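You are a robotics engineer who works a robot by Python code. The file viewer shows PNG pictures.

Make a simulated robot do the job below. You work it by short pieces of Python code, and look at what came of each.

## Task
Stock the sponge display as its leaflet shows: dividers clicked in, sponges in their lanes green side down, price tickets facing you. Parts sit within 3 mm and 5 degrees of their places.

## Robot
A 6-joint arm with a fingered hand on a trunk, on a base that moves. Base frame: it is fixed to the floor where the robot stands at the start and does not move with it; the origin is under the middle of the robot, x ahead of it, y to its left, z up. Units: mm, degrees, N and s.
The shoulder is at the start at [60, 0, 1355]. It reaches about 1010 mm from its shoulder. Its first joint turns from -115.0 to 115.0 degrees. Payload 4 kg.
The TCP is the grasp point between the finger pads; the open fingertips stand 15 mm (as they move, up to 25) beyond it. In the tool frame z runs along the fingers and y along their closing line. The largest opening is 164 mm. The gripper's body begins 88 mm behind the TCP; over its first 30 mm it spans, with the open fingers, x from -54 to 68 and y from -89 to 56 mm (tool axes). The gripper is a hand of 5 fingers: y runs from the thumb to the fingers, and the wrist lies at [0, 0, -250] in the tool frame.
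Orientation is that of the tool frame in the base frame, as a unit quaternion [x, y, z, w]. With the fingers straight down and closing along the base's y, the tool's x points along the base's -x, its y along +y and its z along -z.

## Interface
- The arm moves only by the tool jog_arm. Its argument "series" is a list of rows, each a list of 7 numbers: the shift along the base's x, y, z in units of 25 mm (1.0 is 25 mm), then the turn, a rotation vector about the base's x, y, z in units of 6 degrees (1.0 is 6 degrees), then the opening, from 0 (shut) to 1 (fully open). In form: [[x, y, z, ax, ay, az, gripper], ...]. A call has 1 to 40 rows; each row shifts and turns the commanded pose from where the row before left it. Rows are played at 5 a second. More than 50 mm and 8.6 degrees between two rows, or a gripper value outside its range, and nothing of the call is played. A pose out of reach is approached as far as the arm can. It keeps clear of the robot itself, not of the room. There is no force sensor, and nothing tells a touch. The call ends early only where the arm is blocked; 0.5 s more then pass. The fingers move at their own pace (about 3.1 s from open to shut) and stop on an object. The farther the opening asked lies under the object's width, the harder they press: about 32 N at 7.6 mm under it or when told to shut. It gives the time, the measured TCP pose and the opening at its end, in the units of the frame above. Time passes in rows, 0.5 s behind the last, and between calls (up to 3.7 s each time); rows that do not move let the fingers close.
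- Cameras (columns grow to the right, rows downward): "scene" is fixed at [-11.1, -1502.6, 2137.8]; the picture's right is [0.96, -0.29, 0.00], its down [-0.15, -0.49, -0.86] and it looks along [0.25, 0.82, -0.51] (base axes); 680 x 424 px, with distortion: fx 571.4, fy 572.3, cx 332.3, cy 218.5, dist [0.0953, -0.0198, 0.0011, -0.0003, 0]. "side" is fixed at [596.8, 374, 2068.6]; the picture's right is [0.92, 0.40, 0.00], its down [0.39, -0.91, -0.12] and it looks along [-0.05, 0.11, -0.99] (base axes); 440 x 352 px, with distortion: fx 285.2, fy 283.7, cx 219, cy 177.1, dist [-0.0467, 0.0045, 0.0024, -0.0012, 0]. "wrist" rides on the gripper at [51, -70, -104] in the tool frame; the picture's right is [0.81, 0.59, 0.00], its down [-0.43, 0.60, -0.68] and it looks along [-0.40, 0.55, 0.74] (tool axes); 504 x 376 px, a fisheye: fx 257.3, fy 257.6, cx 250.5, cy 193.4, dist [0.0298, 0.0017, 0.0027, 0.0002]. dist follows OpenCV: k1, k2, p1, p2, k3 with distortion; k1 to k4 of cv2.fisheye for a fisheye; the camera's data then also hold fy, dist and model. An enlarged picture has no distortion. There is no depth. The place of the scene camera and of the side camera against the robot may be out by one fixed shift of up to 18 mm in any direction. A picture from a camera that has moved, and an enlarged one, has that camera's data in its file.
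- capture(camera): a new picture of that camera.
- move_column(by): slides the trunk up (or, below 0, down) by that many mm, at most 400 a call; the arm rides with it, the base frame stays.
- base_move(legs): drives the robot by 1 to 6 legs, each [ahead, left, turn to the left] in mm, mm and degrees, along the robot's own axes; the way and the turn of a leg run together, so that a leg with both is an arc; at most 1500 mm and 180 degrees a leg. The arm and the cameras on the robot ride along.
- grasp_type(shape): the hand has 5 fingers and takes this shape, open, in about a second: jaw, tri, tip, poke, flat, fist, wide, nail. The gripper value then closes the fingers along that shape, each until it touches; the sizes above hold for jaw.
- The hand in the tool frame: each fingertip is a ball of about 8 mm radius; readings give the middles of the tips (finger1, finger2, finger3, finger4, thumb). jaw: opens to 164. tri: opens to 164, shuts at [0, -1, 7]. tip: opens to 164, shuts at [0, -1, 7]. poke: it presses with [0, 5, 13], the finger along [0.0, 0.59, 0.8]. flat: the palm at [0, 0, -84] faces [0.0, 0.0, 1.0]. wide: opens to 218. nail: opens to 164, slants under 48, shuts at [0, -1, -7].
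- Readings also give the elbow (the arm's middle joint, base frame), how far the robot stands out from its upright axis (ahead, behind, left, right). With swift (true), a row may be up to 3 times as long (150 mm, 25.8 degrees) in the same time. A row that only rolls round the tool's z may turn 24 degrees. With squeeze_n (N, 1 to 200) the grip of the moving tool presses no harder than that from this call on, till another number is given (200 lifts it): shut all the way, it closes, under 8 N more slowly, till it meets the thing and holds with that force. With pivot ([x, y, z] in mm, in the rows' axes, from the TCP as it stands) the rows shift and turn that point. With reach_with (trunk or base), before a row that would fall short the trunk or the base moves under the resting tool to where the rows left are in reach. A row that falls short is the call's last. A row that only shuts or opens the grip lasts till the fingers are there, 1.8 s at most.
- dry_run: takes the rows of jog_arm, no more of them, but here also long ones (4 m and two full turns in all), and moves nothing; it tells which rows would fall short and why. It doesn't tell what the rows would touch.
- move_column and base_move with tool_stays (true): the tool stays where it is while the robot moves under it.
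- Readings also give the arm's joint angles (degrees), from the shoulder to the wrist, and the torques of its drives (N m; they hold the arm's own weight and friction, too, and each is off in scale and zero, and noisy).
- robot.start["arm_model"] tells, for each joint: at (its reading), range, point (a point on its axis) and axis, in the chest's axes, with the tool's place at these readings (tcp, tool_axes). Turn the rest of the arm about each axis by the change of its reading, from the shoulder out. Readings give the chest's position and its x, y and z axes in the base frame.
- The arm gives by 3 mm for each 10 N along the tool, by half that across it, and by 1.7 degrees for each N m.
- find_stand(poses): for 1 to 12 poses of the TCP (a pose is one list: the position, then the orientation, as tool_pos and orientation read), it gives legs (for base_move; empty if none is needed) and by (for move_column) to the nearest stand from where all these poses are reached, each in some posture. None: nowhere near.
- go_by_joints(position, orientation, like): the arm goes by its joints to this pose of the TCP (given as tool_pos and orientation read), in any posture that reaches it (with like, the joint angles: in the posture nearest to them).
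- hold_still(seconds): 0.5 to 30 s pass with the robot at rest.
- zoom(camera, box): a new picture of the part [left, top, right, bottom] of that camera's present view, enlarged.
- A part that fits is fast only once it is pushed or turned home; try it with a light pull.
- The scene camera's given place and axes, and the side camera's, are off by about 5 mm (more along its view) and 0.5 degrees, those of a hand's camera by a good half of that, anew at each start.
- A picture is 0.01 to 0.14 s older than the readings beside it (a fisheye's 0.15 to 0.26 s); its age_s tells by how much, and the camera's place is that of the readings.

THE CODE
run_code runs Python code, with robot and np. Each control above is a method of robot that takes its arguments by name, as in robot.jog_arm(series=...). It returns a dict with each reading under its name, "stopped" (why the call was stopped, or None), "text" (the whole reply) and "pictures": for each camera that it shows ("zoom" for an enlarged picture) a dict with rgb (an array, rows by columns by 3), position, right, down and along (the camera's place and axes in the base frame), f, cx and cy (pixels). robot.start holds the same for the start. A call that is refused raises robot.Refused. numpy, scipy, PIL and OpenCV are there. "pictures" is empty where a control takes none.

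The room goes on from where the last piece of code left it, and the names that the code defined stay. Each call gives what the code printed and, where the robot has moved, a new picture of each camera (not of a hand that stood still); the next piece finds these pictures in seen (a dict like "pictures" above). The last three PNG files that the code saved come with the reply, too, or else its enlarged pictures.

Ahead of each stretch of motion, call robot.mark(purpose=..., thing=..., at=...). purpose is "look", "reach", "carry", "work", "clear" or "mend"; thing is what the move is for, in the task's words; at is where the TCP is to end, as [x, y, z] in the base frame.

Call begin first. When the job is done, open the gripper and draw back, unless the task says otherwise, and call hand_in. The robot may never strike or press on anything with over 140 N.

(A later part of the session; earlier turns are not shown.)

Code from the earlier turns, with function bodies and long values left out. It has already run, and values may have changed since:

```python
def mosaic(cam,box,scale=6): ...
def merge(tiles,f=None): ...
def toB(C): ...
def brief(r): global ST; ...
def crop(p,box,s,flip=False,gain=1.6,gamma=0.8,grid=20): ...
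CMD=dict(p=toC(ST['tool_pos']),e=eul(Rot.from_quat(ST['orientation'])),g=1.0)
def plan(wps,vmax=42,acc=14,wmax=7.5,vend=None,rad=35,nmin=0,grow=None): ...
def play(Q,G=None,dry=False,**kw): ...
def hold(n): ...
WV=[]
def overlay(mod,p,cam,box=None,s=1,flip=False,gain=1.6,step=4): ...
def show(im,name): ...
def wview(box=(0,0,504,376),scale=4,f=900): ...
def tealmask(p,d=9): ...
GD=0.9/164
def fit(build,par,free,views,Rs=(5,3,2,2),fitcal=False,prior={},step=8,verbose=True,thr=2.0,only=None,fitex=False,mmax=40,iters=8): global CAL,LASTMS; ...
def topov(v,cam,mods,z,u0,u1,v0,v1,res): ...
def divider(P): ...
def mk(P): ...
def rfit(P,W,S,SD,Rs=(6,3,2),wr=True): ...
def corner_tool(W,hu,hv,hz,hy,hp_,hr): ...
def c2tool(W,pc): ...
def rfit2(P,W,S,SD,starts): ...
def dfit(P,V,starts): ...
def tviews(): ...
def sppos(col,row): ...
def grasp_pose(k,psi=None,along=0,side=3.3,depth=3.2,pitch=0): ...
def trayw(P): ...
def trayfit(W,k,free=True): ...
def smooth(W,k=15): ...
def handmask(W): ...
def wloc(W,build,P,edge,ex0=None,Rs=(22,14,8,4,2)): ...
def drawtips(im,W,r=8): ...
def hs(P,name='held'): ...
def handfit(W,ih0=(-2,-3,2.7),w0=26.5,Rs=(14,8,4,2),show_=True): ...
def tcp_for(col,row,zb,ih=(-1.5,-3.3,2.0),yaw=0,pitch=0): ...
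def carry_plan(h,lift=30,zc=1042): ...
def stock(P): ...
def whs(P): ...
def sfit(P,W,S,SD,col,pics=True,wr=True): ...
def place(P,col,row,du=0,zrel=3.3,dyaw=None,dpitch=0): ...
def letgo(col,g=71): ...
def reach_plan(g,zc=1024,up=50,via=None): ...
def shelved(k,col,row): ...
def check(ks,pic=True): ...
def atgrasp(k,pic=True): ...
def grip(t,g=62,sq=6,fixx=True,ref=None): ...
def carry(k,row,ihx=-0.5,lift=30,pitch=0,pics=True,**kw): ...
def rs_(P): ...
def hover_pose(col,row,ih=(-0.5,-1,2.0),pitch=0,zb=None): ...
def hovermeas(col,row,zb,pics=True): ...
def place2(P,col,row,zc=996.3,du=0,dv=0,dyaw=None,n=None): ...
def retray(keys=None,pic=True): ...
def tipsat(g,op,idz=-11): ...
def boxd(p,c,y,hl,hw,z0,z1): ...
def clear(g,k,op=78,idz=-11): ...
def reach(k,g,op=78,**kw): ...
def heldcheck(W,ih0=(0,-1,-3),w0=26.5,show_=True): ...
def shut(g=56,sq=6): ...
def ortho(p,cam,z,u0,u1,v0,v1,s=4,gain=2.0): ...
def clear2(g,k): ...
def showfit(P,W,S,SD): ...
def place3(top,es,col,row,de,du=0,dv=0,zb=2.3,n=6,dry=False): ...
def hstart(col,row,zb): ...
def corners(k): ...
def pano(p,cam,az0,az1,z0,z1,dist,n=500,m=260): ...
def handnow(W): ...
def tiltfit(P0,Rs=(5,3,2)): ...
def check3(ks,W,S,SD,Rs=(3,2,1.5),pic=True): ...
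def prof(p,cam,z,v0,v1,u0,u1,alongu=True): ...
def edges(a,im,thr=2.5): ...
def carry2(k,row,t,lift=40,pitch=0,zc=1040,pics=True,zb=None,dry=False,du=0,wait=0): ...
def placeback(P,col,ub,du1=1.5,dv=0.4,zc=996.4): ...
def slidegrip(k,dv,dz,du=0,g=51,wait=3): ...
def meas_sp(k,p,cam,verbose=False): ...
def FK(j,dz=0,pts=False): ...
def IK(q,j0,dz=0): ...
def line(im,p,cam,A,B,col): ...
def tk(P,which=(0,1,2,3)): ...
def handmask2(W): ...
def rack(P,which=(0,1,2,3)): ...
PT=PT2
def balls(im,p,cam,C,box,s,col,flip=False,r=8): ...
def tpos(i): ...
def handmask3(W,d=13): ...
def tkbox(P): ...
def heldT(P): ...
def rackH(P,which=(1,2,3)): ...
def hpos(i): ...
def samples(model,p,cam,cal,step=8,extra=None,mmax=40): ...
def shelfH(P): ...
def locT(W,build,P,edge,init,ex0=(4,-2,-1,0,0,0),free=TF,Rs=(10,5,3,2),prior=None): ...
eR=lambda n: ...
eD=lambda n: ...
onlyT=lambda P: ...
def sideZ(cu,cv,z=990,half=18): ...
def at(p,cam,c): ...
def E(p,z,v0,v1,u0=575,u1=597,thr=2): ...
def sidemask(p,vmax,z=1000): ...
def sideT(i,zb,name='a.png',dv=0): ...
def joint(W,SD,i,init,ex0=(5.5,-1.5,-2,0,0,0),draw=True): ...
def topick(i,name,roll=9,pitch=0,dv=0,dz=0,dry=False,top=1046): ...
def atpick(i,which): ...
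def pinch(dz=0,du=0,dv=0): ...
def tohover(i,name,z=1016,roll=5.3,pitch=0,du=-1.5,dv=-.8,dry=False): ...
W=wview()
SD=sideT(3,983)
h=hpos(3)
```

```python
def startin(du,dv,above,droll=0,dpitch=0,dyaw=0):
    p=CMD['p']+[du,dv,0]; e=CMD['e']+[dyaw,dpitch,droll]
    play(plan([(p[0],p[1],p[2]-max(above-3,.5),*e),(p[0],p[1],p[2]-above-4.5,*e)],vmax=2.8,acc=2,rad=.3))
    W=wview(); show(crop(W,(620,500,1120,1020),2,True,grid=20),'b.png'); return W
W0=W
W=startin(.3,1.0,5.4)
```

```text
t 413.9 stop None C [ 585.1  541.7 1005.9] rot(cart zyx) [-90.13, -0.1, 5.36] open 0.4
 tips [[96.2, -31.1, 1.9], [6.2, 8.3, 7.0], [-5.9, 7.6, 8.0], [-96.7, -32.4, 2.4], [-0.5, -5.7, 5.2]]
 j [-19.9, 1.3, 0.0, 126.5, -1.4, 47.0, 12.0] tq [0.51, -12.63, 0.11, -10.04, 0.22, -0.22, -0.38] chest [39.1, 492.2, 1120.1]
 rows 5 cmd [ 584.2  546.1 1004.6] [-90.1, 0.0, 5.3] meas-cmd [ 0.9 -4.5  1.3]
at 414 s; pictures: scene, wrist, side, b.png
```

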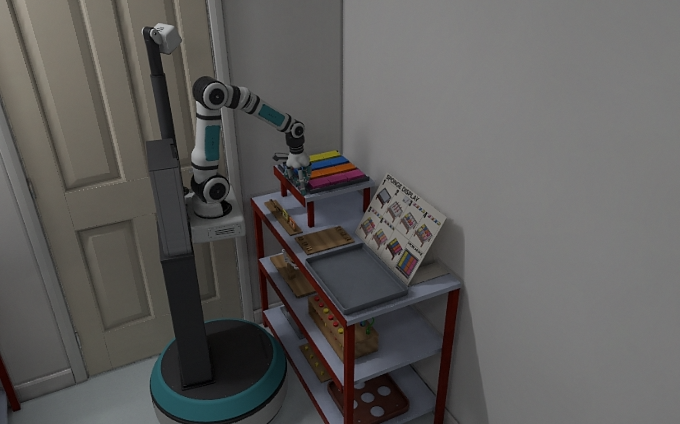

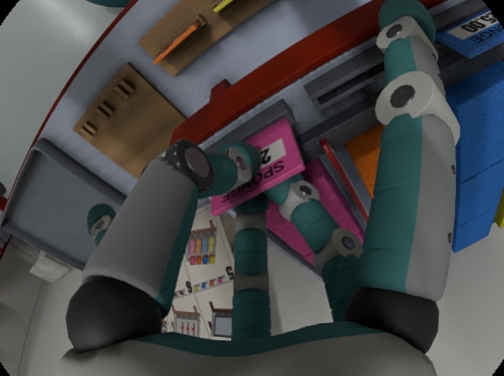

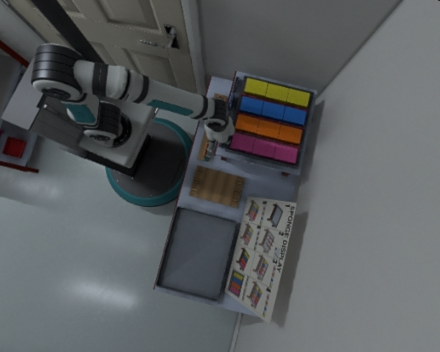

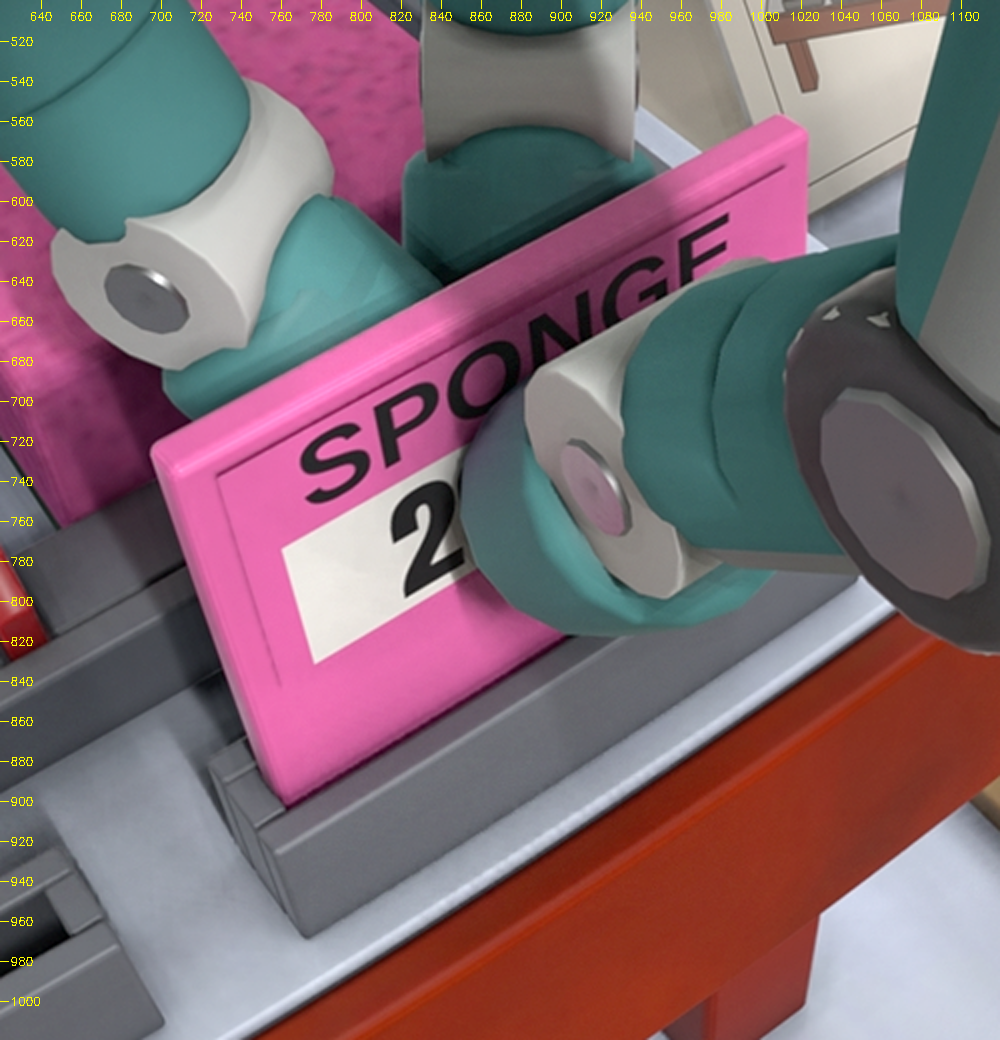

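```python
def seat(i,name,zs,du=0,dv=0,over=4,op=18):
    p=CMD['p']+[du,dv,0]; e=CMD['e'].copy()
    robot.mark(purpose='work',thing=name,at=toB([p[0],p[1],zs]).tolist())
    Q=plan([(p[0],p[1],CMD['p'][2]-3,*e),(p[0],p[1],zs-over,*e)],vmax=4,acc=2.5,rad=1)
    Q=np.vstack([Q,Q[-1:],np.r_[p[:2],zs-over/2,e],np.r_[p[:2],zs+.3,e]])
    play(Q)
    robot.mark(purpose='clear',thing=name,at=toB([p[0],p[1],1040]).tolist())
    play(hold(1),op/164)
    W=wview(); show(crop(W,(620,450,1120,1000),2,True,grid=20),'b.png'); return W
W=seat(3,'pink price ticket',993.0,dv=-.5)
```

```text
t 415.8 stop None C [583.7 541.9 994.4] rot(cart zyx) [-90.21, -0.18, 5.27] open 0.5
 tips [[96.2, -31.1, 1.9], [6.2, 8.3, 7.0], [-5.9, 9.1, 7.8], [-98.2, -31.9, 1.0], [-0.5, -5.7, 5.2]]
 j [-19.9, 2.3, 0.0, 127.1, -1.5, 45.3, 12.1] tq [0.17, -13.32, 0.26, -10.38, 0.18, -0.26, -0.38] chest [38.9, 492.1, 1120.0]
 rows 9 cmd [584.2 545.6 993.3] [-90.1, 0.0, 5.3] meas-cmd [-0.5 -3.8  1.1]
t 417.5 stop None C [584.1 541.8 994.3] rot(cart zyx) [-90.05, -0.18, 5.27] open 18.4
 tips [[112.6, -36.8, -10.0], [10.8, 13.7, 7.0], [-10.6, 13.6, 7.1], [-108.7, -35.4, -7.2], [-0.6, -16.2, 6.2]]
 j [-19.9, 2.4, 0.0, 127.1, -1.4, 45.3, 12.0] tq [0.05, -13.09, 0.18, -9.92, 0.12, -0.15, -0.35] chest [39.1, 492.2, 1120.1]
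 rows 1 cmd [584.2 545.6 993.3] [-90.1, 0.0, 5.3] meas-cmd [-0.1 -3.8  1. ]
at 418 s; pictures: scene, wrist, side, b.png
```

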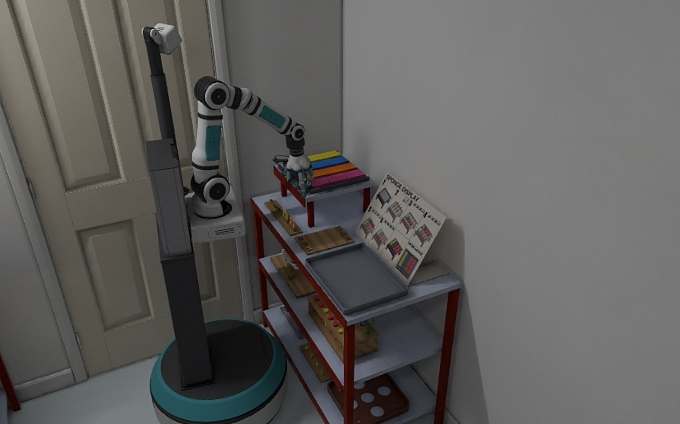

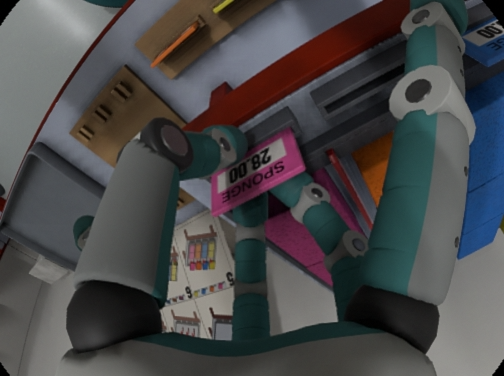

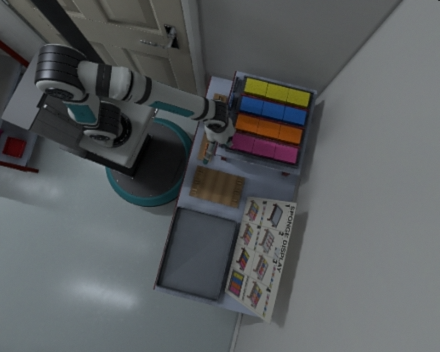

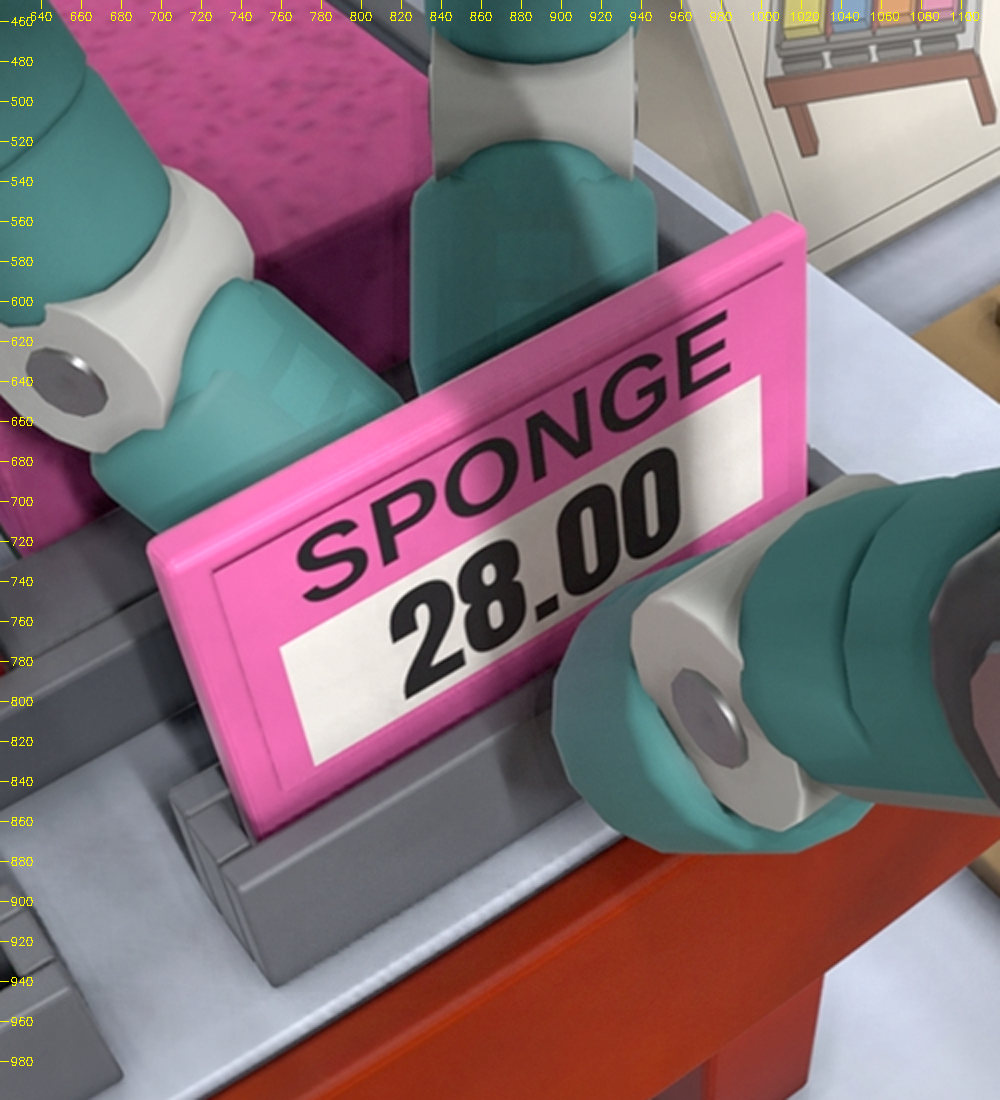

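```python
for k in range(-12,0): print(k,np.round(WV[k]['cmd']['p'],1),round(WV[k]['cmd']['g']*164,1),WV[k]['st']['clock'])
SD=sideT(3,977.2,'a.png'); h=hpos(3)
PJ=joint(W,SD,3,[h[0]-.5,h[1],961.5,0,3,0])
KS2=merge(mosaic('scene',[270,150,330,205])); c=at(KS2,'scene',h+[0,0,30]).astype(int)
KS2['edge']=lambda n:n.startswith(('hold3','held'))
bx=(c[0]-45,c[1]-55,c[0]+45,c[1]+55); show(np.hstack([crop(KS2,bx,8,grid=0),overlay(shelfH(PJ),KS2,'scene',bx,8,step=2)]),'c.png')
```

```text
-12 [ 584.4  701.4 1021. ] 0.9 395.1
-11 [ 584.4  701.6 1013.8] 0.9 396.1
-10 [ 584.4  701.7 1006.8] 0.9 397.2
-9 [584.4 702.3 991.2] 0.9 398.8
-8 [584.4 702.3 998. ] 0.9 399.8
-7 [ 584.4  702.3 1000.6] 0.9 400.5
-6 [584.4 702.3 995.5] 18.0 404.0
-5 [519.8 669.2 846.6] 18.0 407.3
-4 [519.8 669.2 845.4] 0.9 408.8
-3 [ 583.9  545.1 1014.5] 0.9 412.4
-2 [ 584.2  546.1 1004.6] 0.9 413.9
-1 [584.2 545.6 993.3] 18.0 417.5
holder [585.4 546.  961.3]
 wall   [(577.5, -36), (579.5, -57), (581.9, -25), (582.9, 41), (583.7, -13), (587.1, -13), (588.1, 12), (590.6, -28), (591.8, -32), (593.0, 19)]
 bottom [(577.4, -16), (579.6, -19), (582.2, -16), (583.7, 26), (588.2, -25)]
 top    []
 end bottom [(510.1, -70), (511.6, 17), (513.6, 20), (516.6, -27), (518.1, 20), (518.9, 25), (520.4, 10), (523.7, 28)] want 518.0
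hand [1.5 0.4 1.2] ex [ 3.  -2.2 -1.1 -0.1  0.  -0.1]
tool zyx [-90.   -0.1   5.4]
cost 9.7 n [67, 16] med px [0.25, 0.11]
Tu=584.45(0.44), Tv=546.13(0.30), Tz=960.82(0.28), Ty=1.25(1.13), Tl=3.56(0.43), Tr=-0.10(0.37)
bottom - slot [ -1.    0.2 -16.4]
at 418 s; pictures: a.png, j.png, c.png
```

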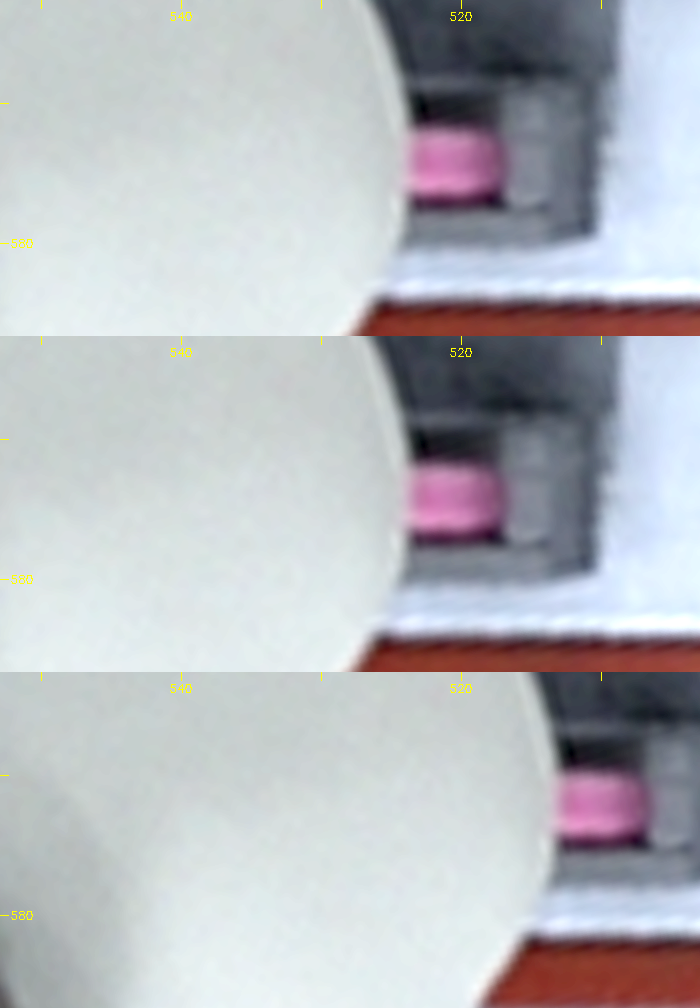

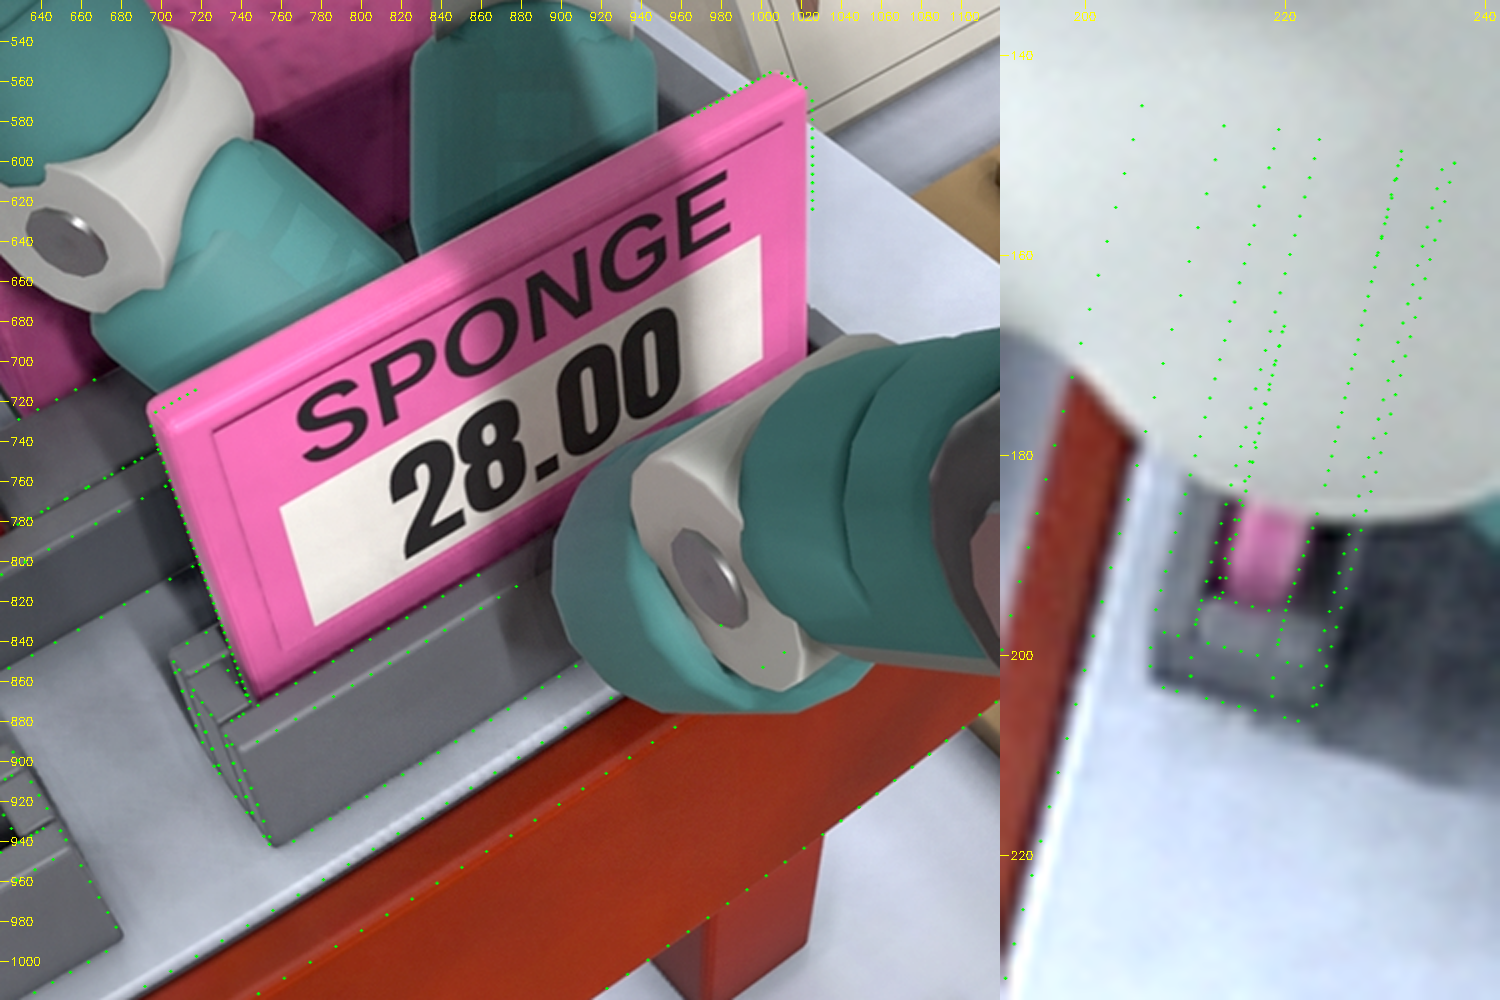

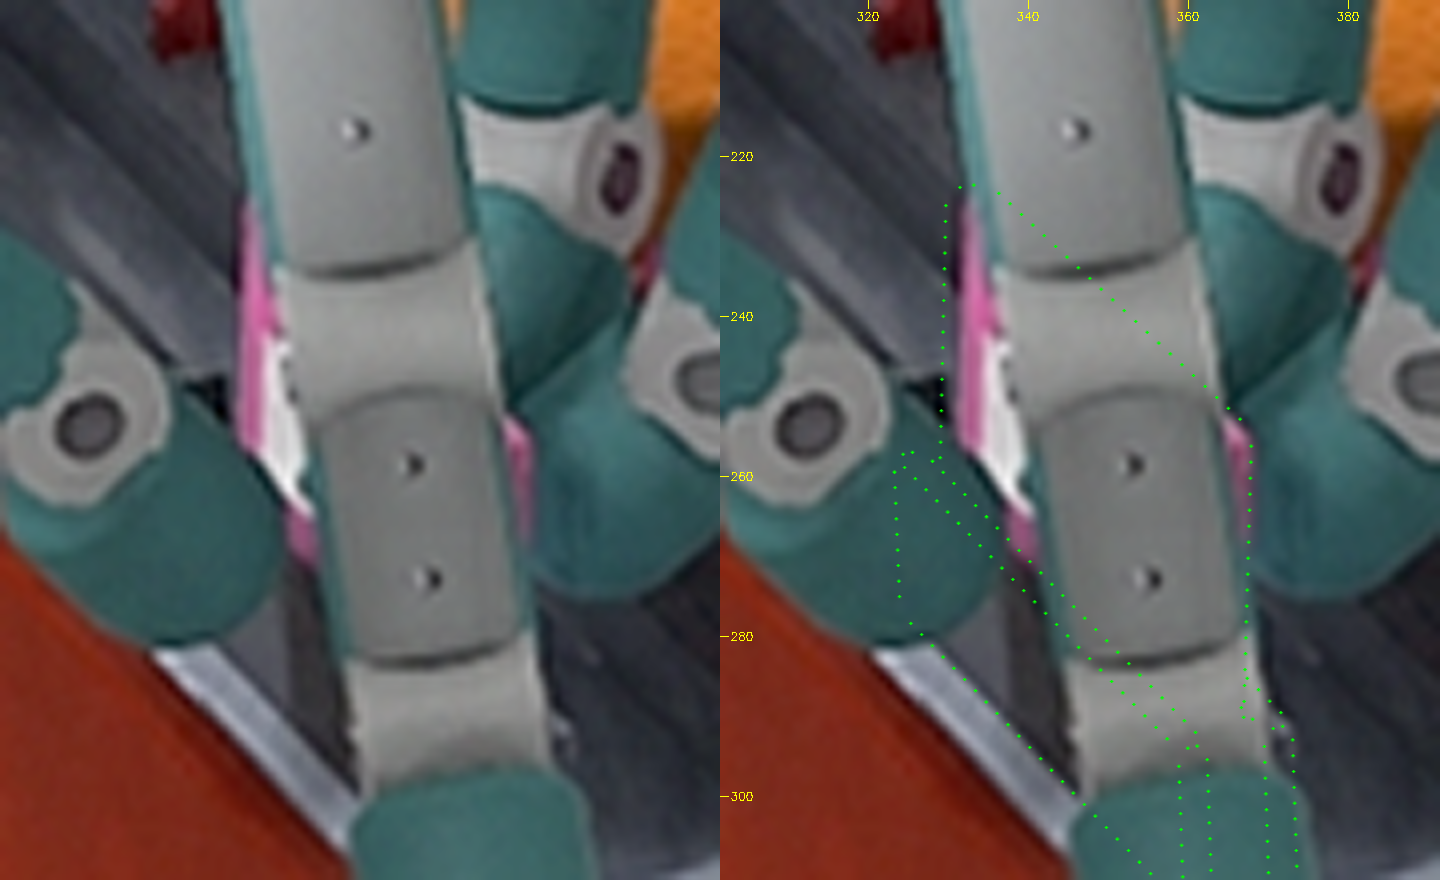

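```python
robot.mark(purpose='work',thing='pink price ticket',at=toB(CMD['p']+[-4.8,0,0]).tolist())
p=CMD['p'].copy(); Wb=W
play(plan([(p[0]-4.8,p[1],p[2],*CMD['e'])],vmax=1.8,acc=1.5,vend=.6))
W=wview(); SD=sideZ(h[0],h[1]-20,990,25)
PJ=joint(W,SD,3,[h[0]-.7,h[1],961.3,0,1,0])
```

```text
t 418.7 stop None C [580.6 542.5 993.8] rot(cart zyx) [-90.05, -0.11, 5.36] open 17.8
 tips [[112.8, -36.9, -11.1], [10.8, 13.7, 7.0], [-9.7, 12.9, 6.6], [-108.4, -34.9, -8.1], [-0.6, -16.2, 6.2]]
 j [-20.1, 1.7, 0.0, 127.9, -1.5, 45.1, 12.3] tq [0.29, -13.08, 0.05, -9.87, 0.14, -0.09, -0.36] chest [39.1, 492.2, 1120.1]
 rows 5 cmd [579.4 545.6 993.3] [-90.1, 0.0, 5.3] meas-cmd [ 1.2 -3.1  0.5]
hand [1.5 0.8 1.7] ex [ 4.7 -2.4 -2.2 -0.2 -0.1 -0.1]
tool zyx [-90.1  -0.2   5.5]
cost 6.8 n [55, 18] med px [0.15, 0.11]
Tu=585.32(0.44), Tv=545.75(0.27), Tz=961.31(0.36), Ty=-0.64(1.26), Tl=-1.44(0.65), Tr=-0.48(0.37)
bottom - slot [ -0.1  -0.2 -15.9]
at 419 s; pictures: scene, wrist, side, j.png
```

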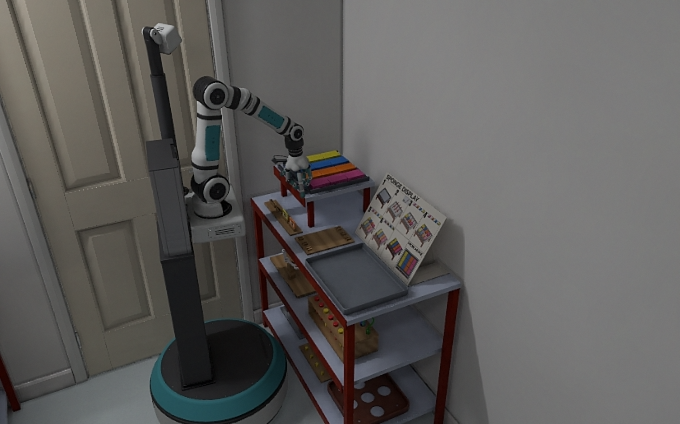

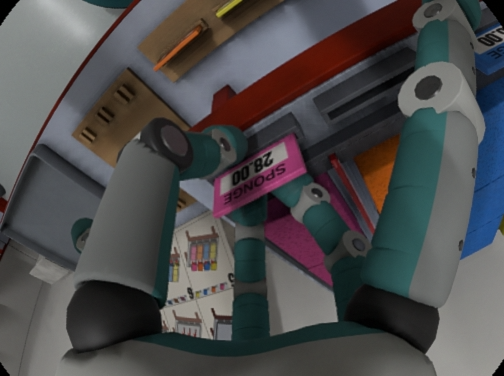

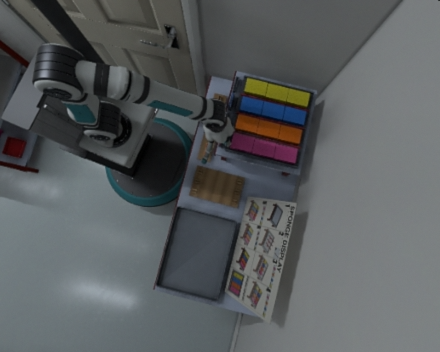

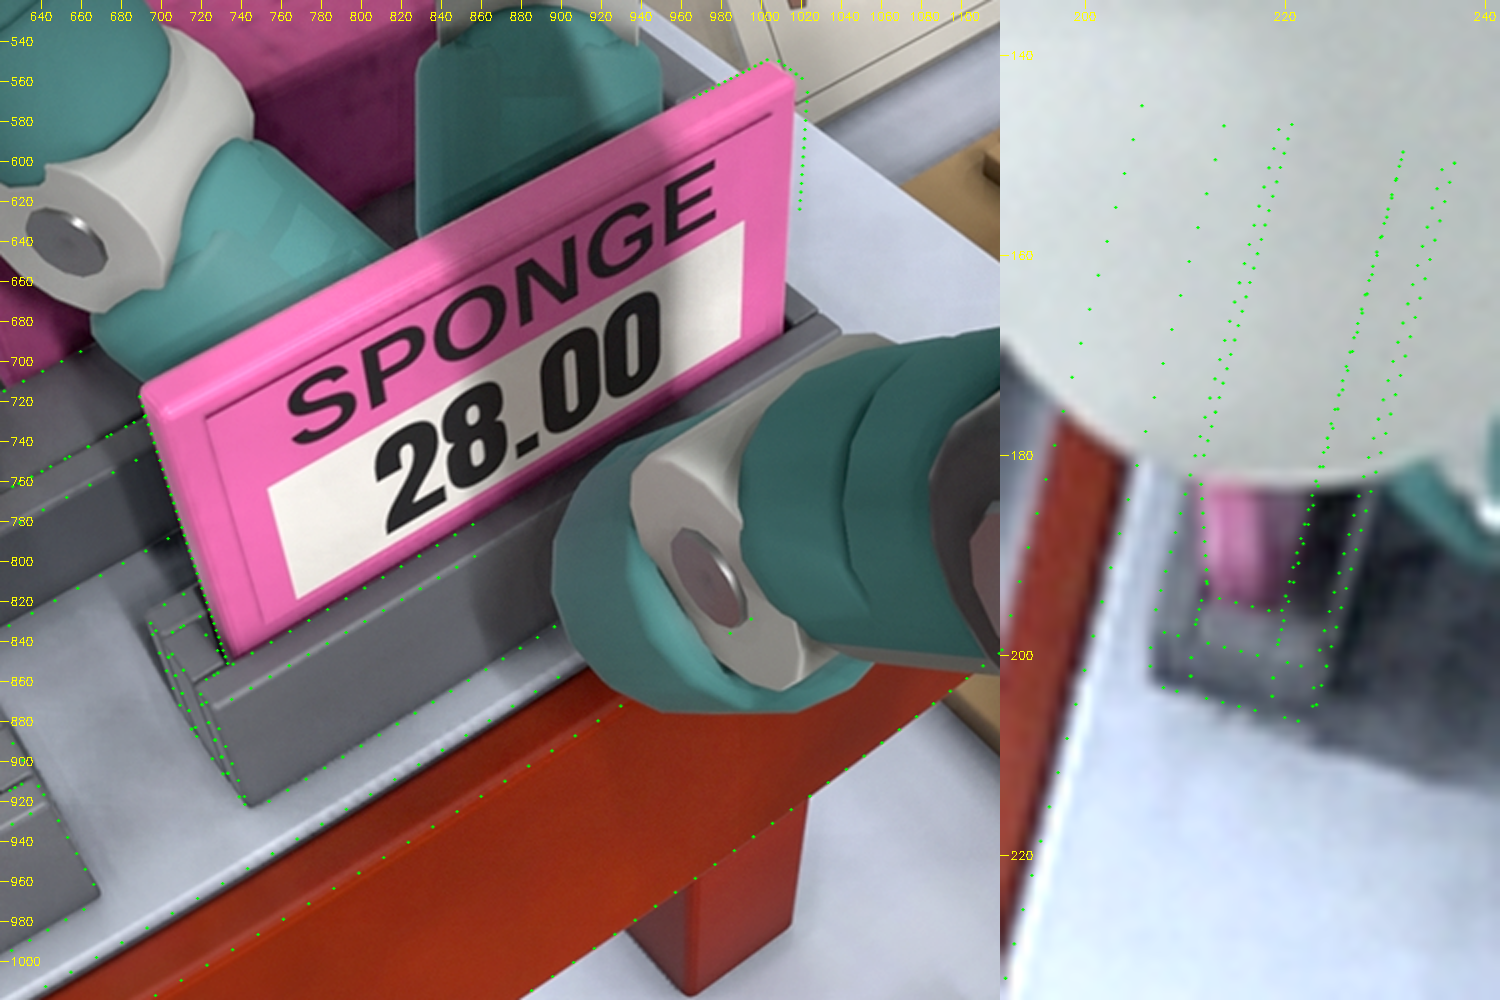

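```python
def topick(i,name,roll=9,pitch=0,dv=0,dz=0,dry=False,top=1046,back=0,zmid=1030):
    p=CMD['p'].copy(); e=CMD['e'].copy(); g=tpos(i)+[-2.3,-1.5+dv,846.6+dz]; y=-90+PT['byaw']
    if not dry: robot.mark(purpose='reach',thing=name,at=toB(g).tolist())
    pre=[(p[0]+back,p[1],p[2]+3,*e)] if back else []
    Q=plan(pre+[(p[0]+back,p[1],top,*e),(g[0]-6,g[1]*.75+p[1]*.25,zmid,y,pitch*.7,roll),(g[0]-5,g[1],915,y,pitch,roll),(g[0],g[1],866,y,pitch,roll),(*g,y,pitch,roll)],vmax=32,acc=9,vend=4.5,rad=[1]*len(pre)+[10,40,15,6])
    if dry:
        j=np.array(ST['joint angles'])
        for q in Q: j,er=IK(q,j); print(np.round(q,1),np.round(j),round(er,2))
    return play(Q,dry=dry)
def rackfit(which):
    KS=merge(mosaic('scene',[250,180,320,245])); KS['edge']=lambda n:not n.startswith('pe') and n not in('deck','red'); KS['mask']=tealmask(KS,15)
    Pk=fit(lambda P:rack(P,which),PT,['bu','byaw'],[(KS,'scene')],Rs=(3,2,2),step=4); print('was',PT['bu'],PT['byaw']); PT.update(bu=Pk['bu'],byaw=Pk['byaw'])
    show(overlay(rack(PT,which),KS,'scene',None,2),'r.png')
rackfit((2,3))
r=topick(3,'orange price ticket',dry=True,back=3,dz=-.5,zmid=1024)
```

```text
cost 43.3 n [523] med px [0.28]
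bu=522.92(0.08), byaw=-0.20(0.05)
was 522.0202575000591 -0.04369098213009327
[582.4 545.6 999.3 -90.1   0.    5.3] [-20.   2.   0. 127.  -1.  46.  12.] 0.0
[ 582.4  545.6 1015.3  -90.1    0.     5.3] [-20.   1.   0. 126.  -1.  48.  12.] 0.0
[ 581.8  545.4 1040.2  -90.1    0.     5.3] [-20.  -2.   0. 124.  -1.  52.  12.] 0.0
[ 554.7  535.5 1037.1  -90.1    0.     6.8] [-20.  -7.   0. 130.  -2.  50.  12.] 0.0
[ 528.2  525.3 1023.3  -90.2    0.     8.2] [-19. -11.   0. 137.  -2.  46.  11.] 0.0
[515.3 518.7 995.7 -90.2   0.    9. ] [-18. -11.   0. 141.  -2.  41.  11.] 0.0
[514.8 516.  964.  -90.2   0.    9. ] [-18.  -7.   0. 143.  -2.  35.  11.] 0.0
[515.  513.7 933.9 -90.2   0.    9. ] [-17.  -3.   0. 144.  -3.  29.  11.] 0.0
[516.  512.3 908.2 -90.2   0.    9. ] [-17.   2.   0. 145.  -3.  24.  11.] 0.0
[518.1 512.2 886.9 -90.2   0.    9. ] [-17.   6.   0. 145.  -4.  20.  11.] 0.0
[519.8 512.2 870.1 -90.2   0.    9. ] [-17.   9.   0. 145.  -4.  17.  12.] 0.0
[520.2 512.2 857.7 -90.2   0.    9. ] [-17.  12.   0. 145.  -5.  15.  13.] 0.0
[520.2 512.2 849.7 -90.2   0.    9. ] [-17.  13.   0. 144.  -5.  14.  13.] 0.0
[520.2 512.2 846.1 -90.2   0.    9. ] [-17.  14.   0. 144.  -5.  13.  13.] 0.0
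14 every row is in reach
fingertips at the last pose, as now bent (base frame): [[376.0, 693.0, 853.0], [444.0, 599.0, 843.0], [446.0, 579.0, 843.0], [412.0, 474.0, 850.0], [415.0, 585.0, 839.0]]
at 419 s; pictures: scene, wrist, side, r.png
```

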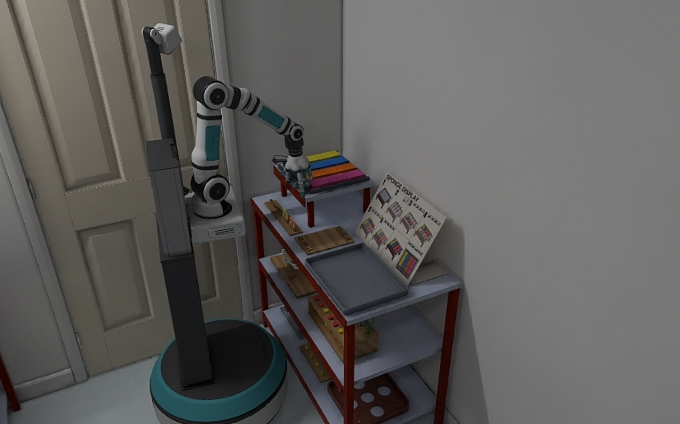

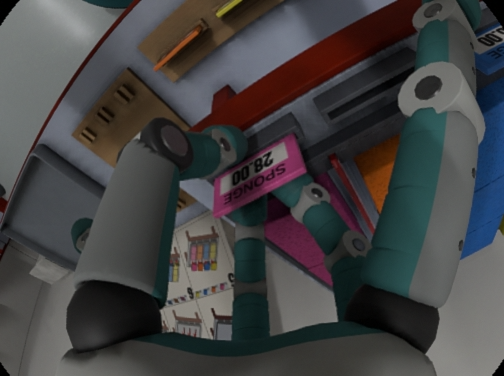

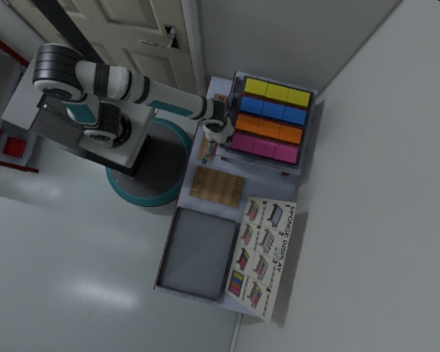

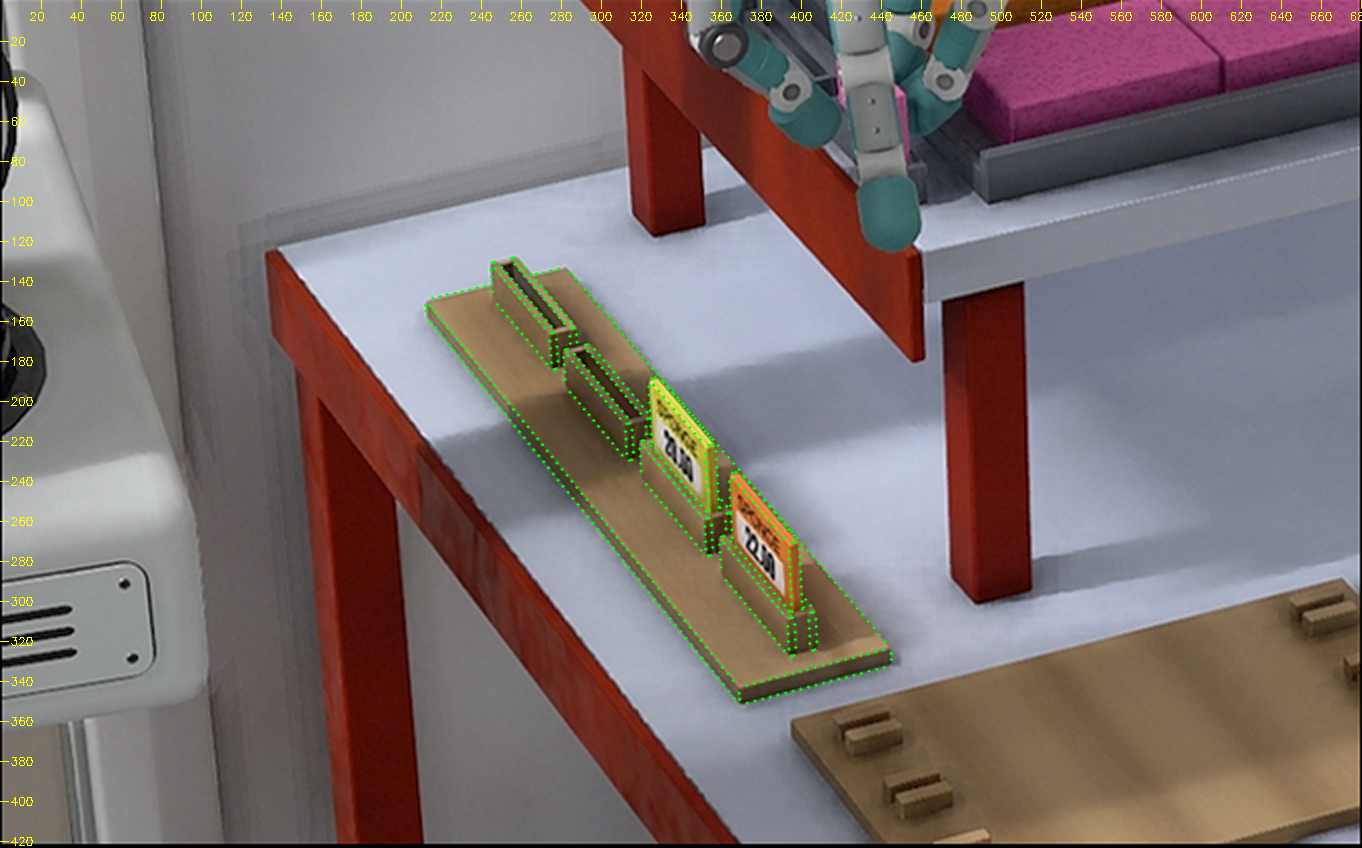

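```python
r=topick(3,'orange price ticket',back=3,dz=-.5,dv=1,zmid=1024)
W=atpick(3,(2,))
```

```text
t 422.0 stop None C [520.9 509.8 847.6] rot(cart zyx) [-90.51, 0.04, 9.03] open 17.8
 tips [[112.8, -36.9, -11.1], [10.8, 13.7, 7.0], [-9.7, 12.9, 6.6], [-108.4, -34.9, -8.1], [-0.6, -16.2, 6.2]]
 j [-16.7, 13.1, 0.0, 144.8, -5.1, 13.3, 13.1] tq [0.56, -13.01, -0.09, -6.4, 0.17, -0.3, -0.38] chest [39.1, 492.2, 1120.1]
 rows 14 cmd [520.2 513.2 846.1] [-90.2, 0.0, 9.0] meas-cmd [ 0.7 -3.4  1.5]
cost 56.4 n [462] med px [0.87]

ex [array([ 4.35, -1.62, -3.96, -0.11, -0.21,  0.03])]
true-cmd [0.5 0.8 3.8] true-ticket [ -1.8   0.3 849.9]
at 422 s; pictures: scene, wrist, side, a.png
```

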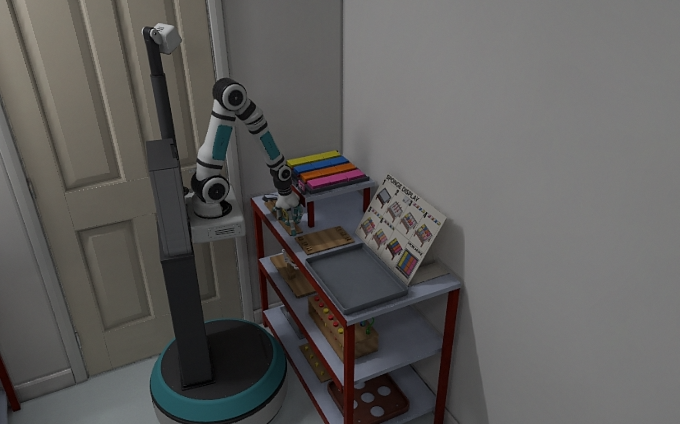

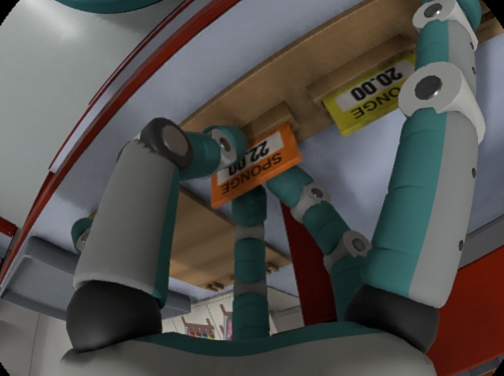

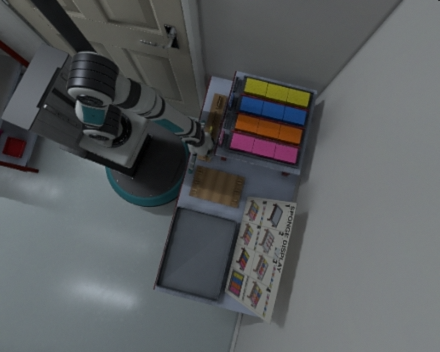

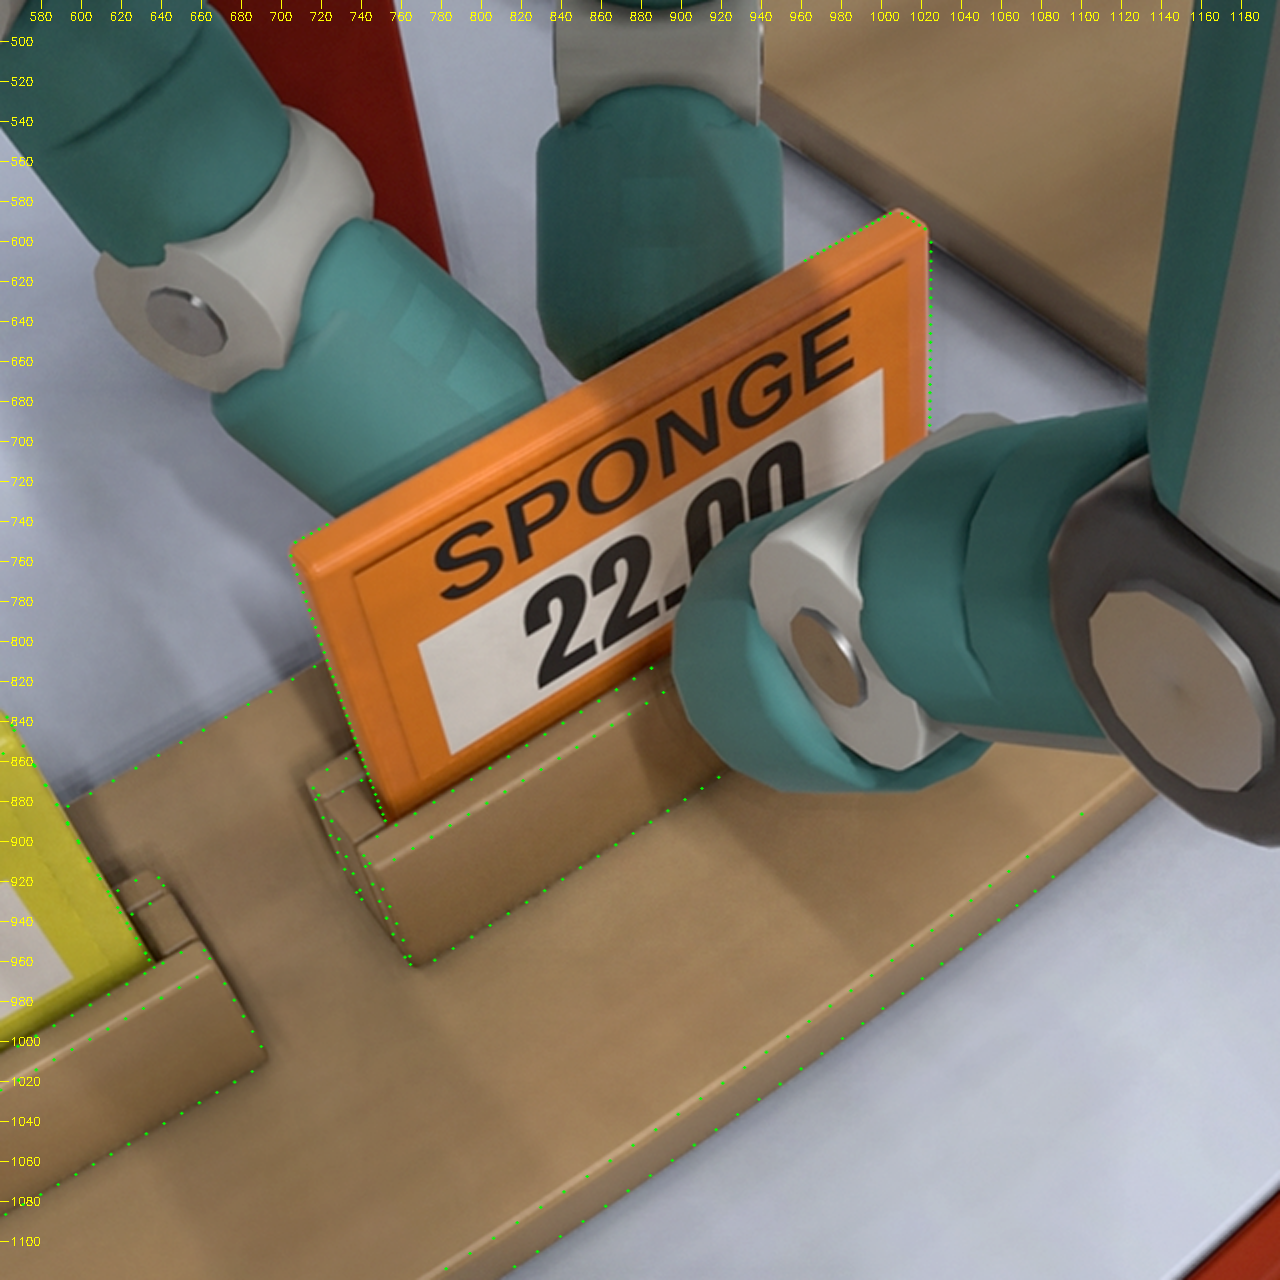

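```python
pinch(-.3,du=.7)
W=wview(); show(crop(W,(620,450,1120,1000),2,True,grid=20),'a.png'); WG2=W
```

```text
t 424.3 stop None C [521.4 509.9 847.5] rot(cart zyx) [-90.51, 0.11, 9.12] open 2.0
 tips [[92.3, -29.8, 4.8], [6.2, 7.5, 6.4], [-6.0, 6.8, 7.7], [-94.4, -31.0, 3.2], [0.7, -7.1, 4.9]]
 j [-16.7, 13.2, 0.0, 144.7, -5.0, 13.2, 13.0] tq [0.41, -13.37, 0.2, -6.17, 0.14, -0.26, -0.41] chest [39.1, 492.2, 1120.1]
 rows 5 cmd [520.9 513.2 845.8] [-90.2, 0.0, 9.0] meas-cmd [ 0.4 -3.3  1.7]
at 424 s; pictures: scene, wrist, side, a.png
```

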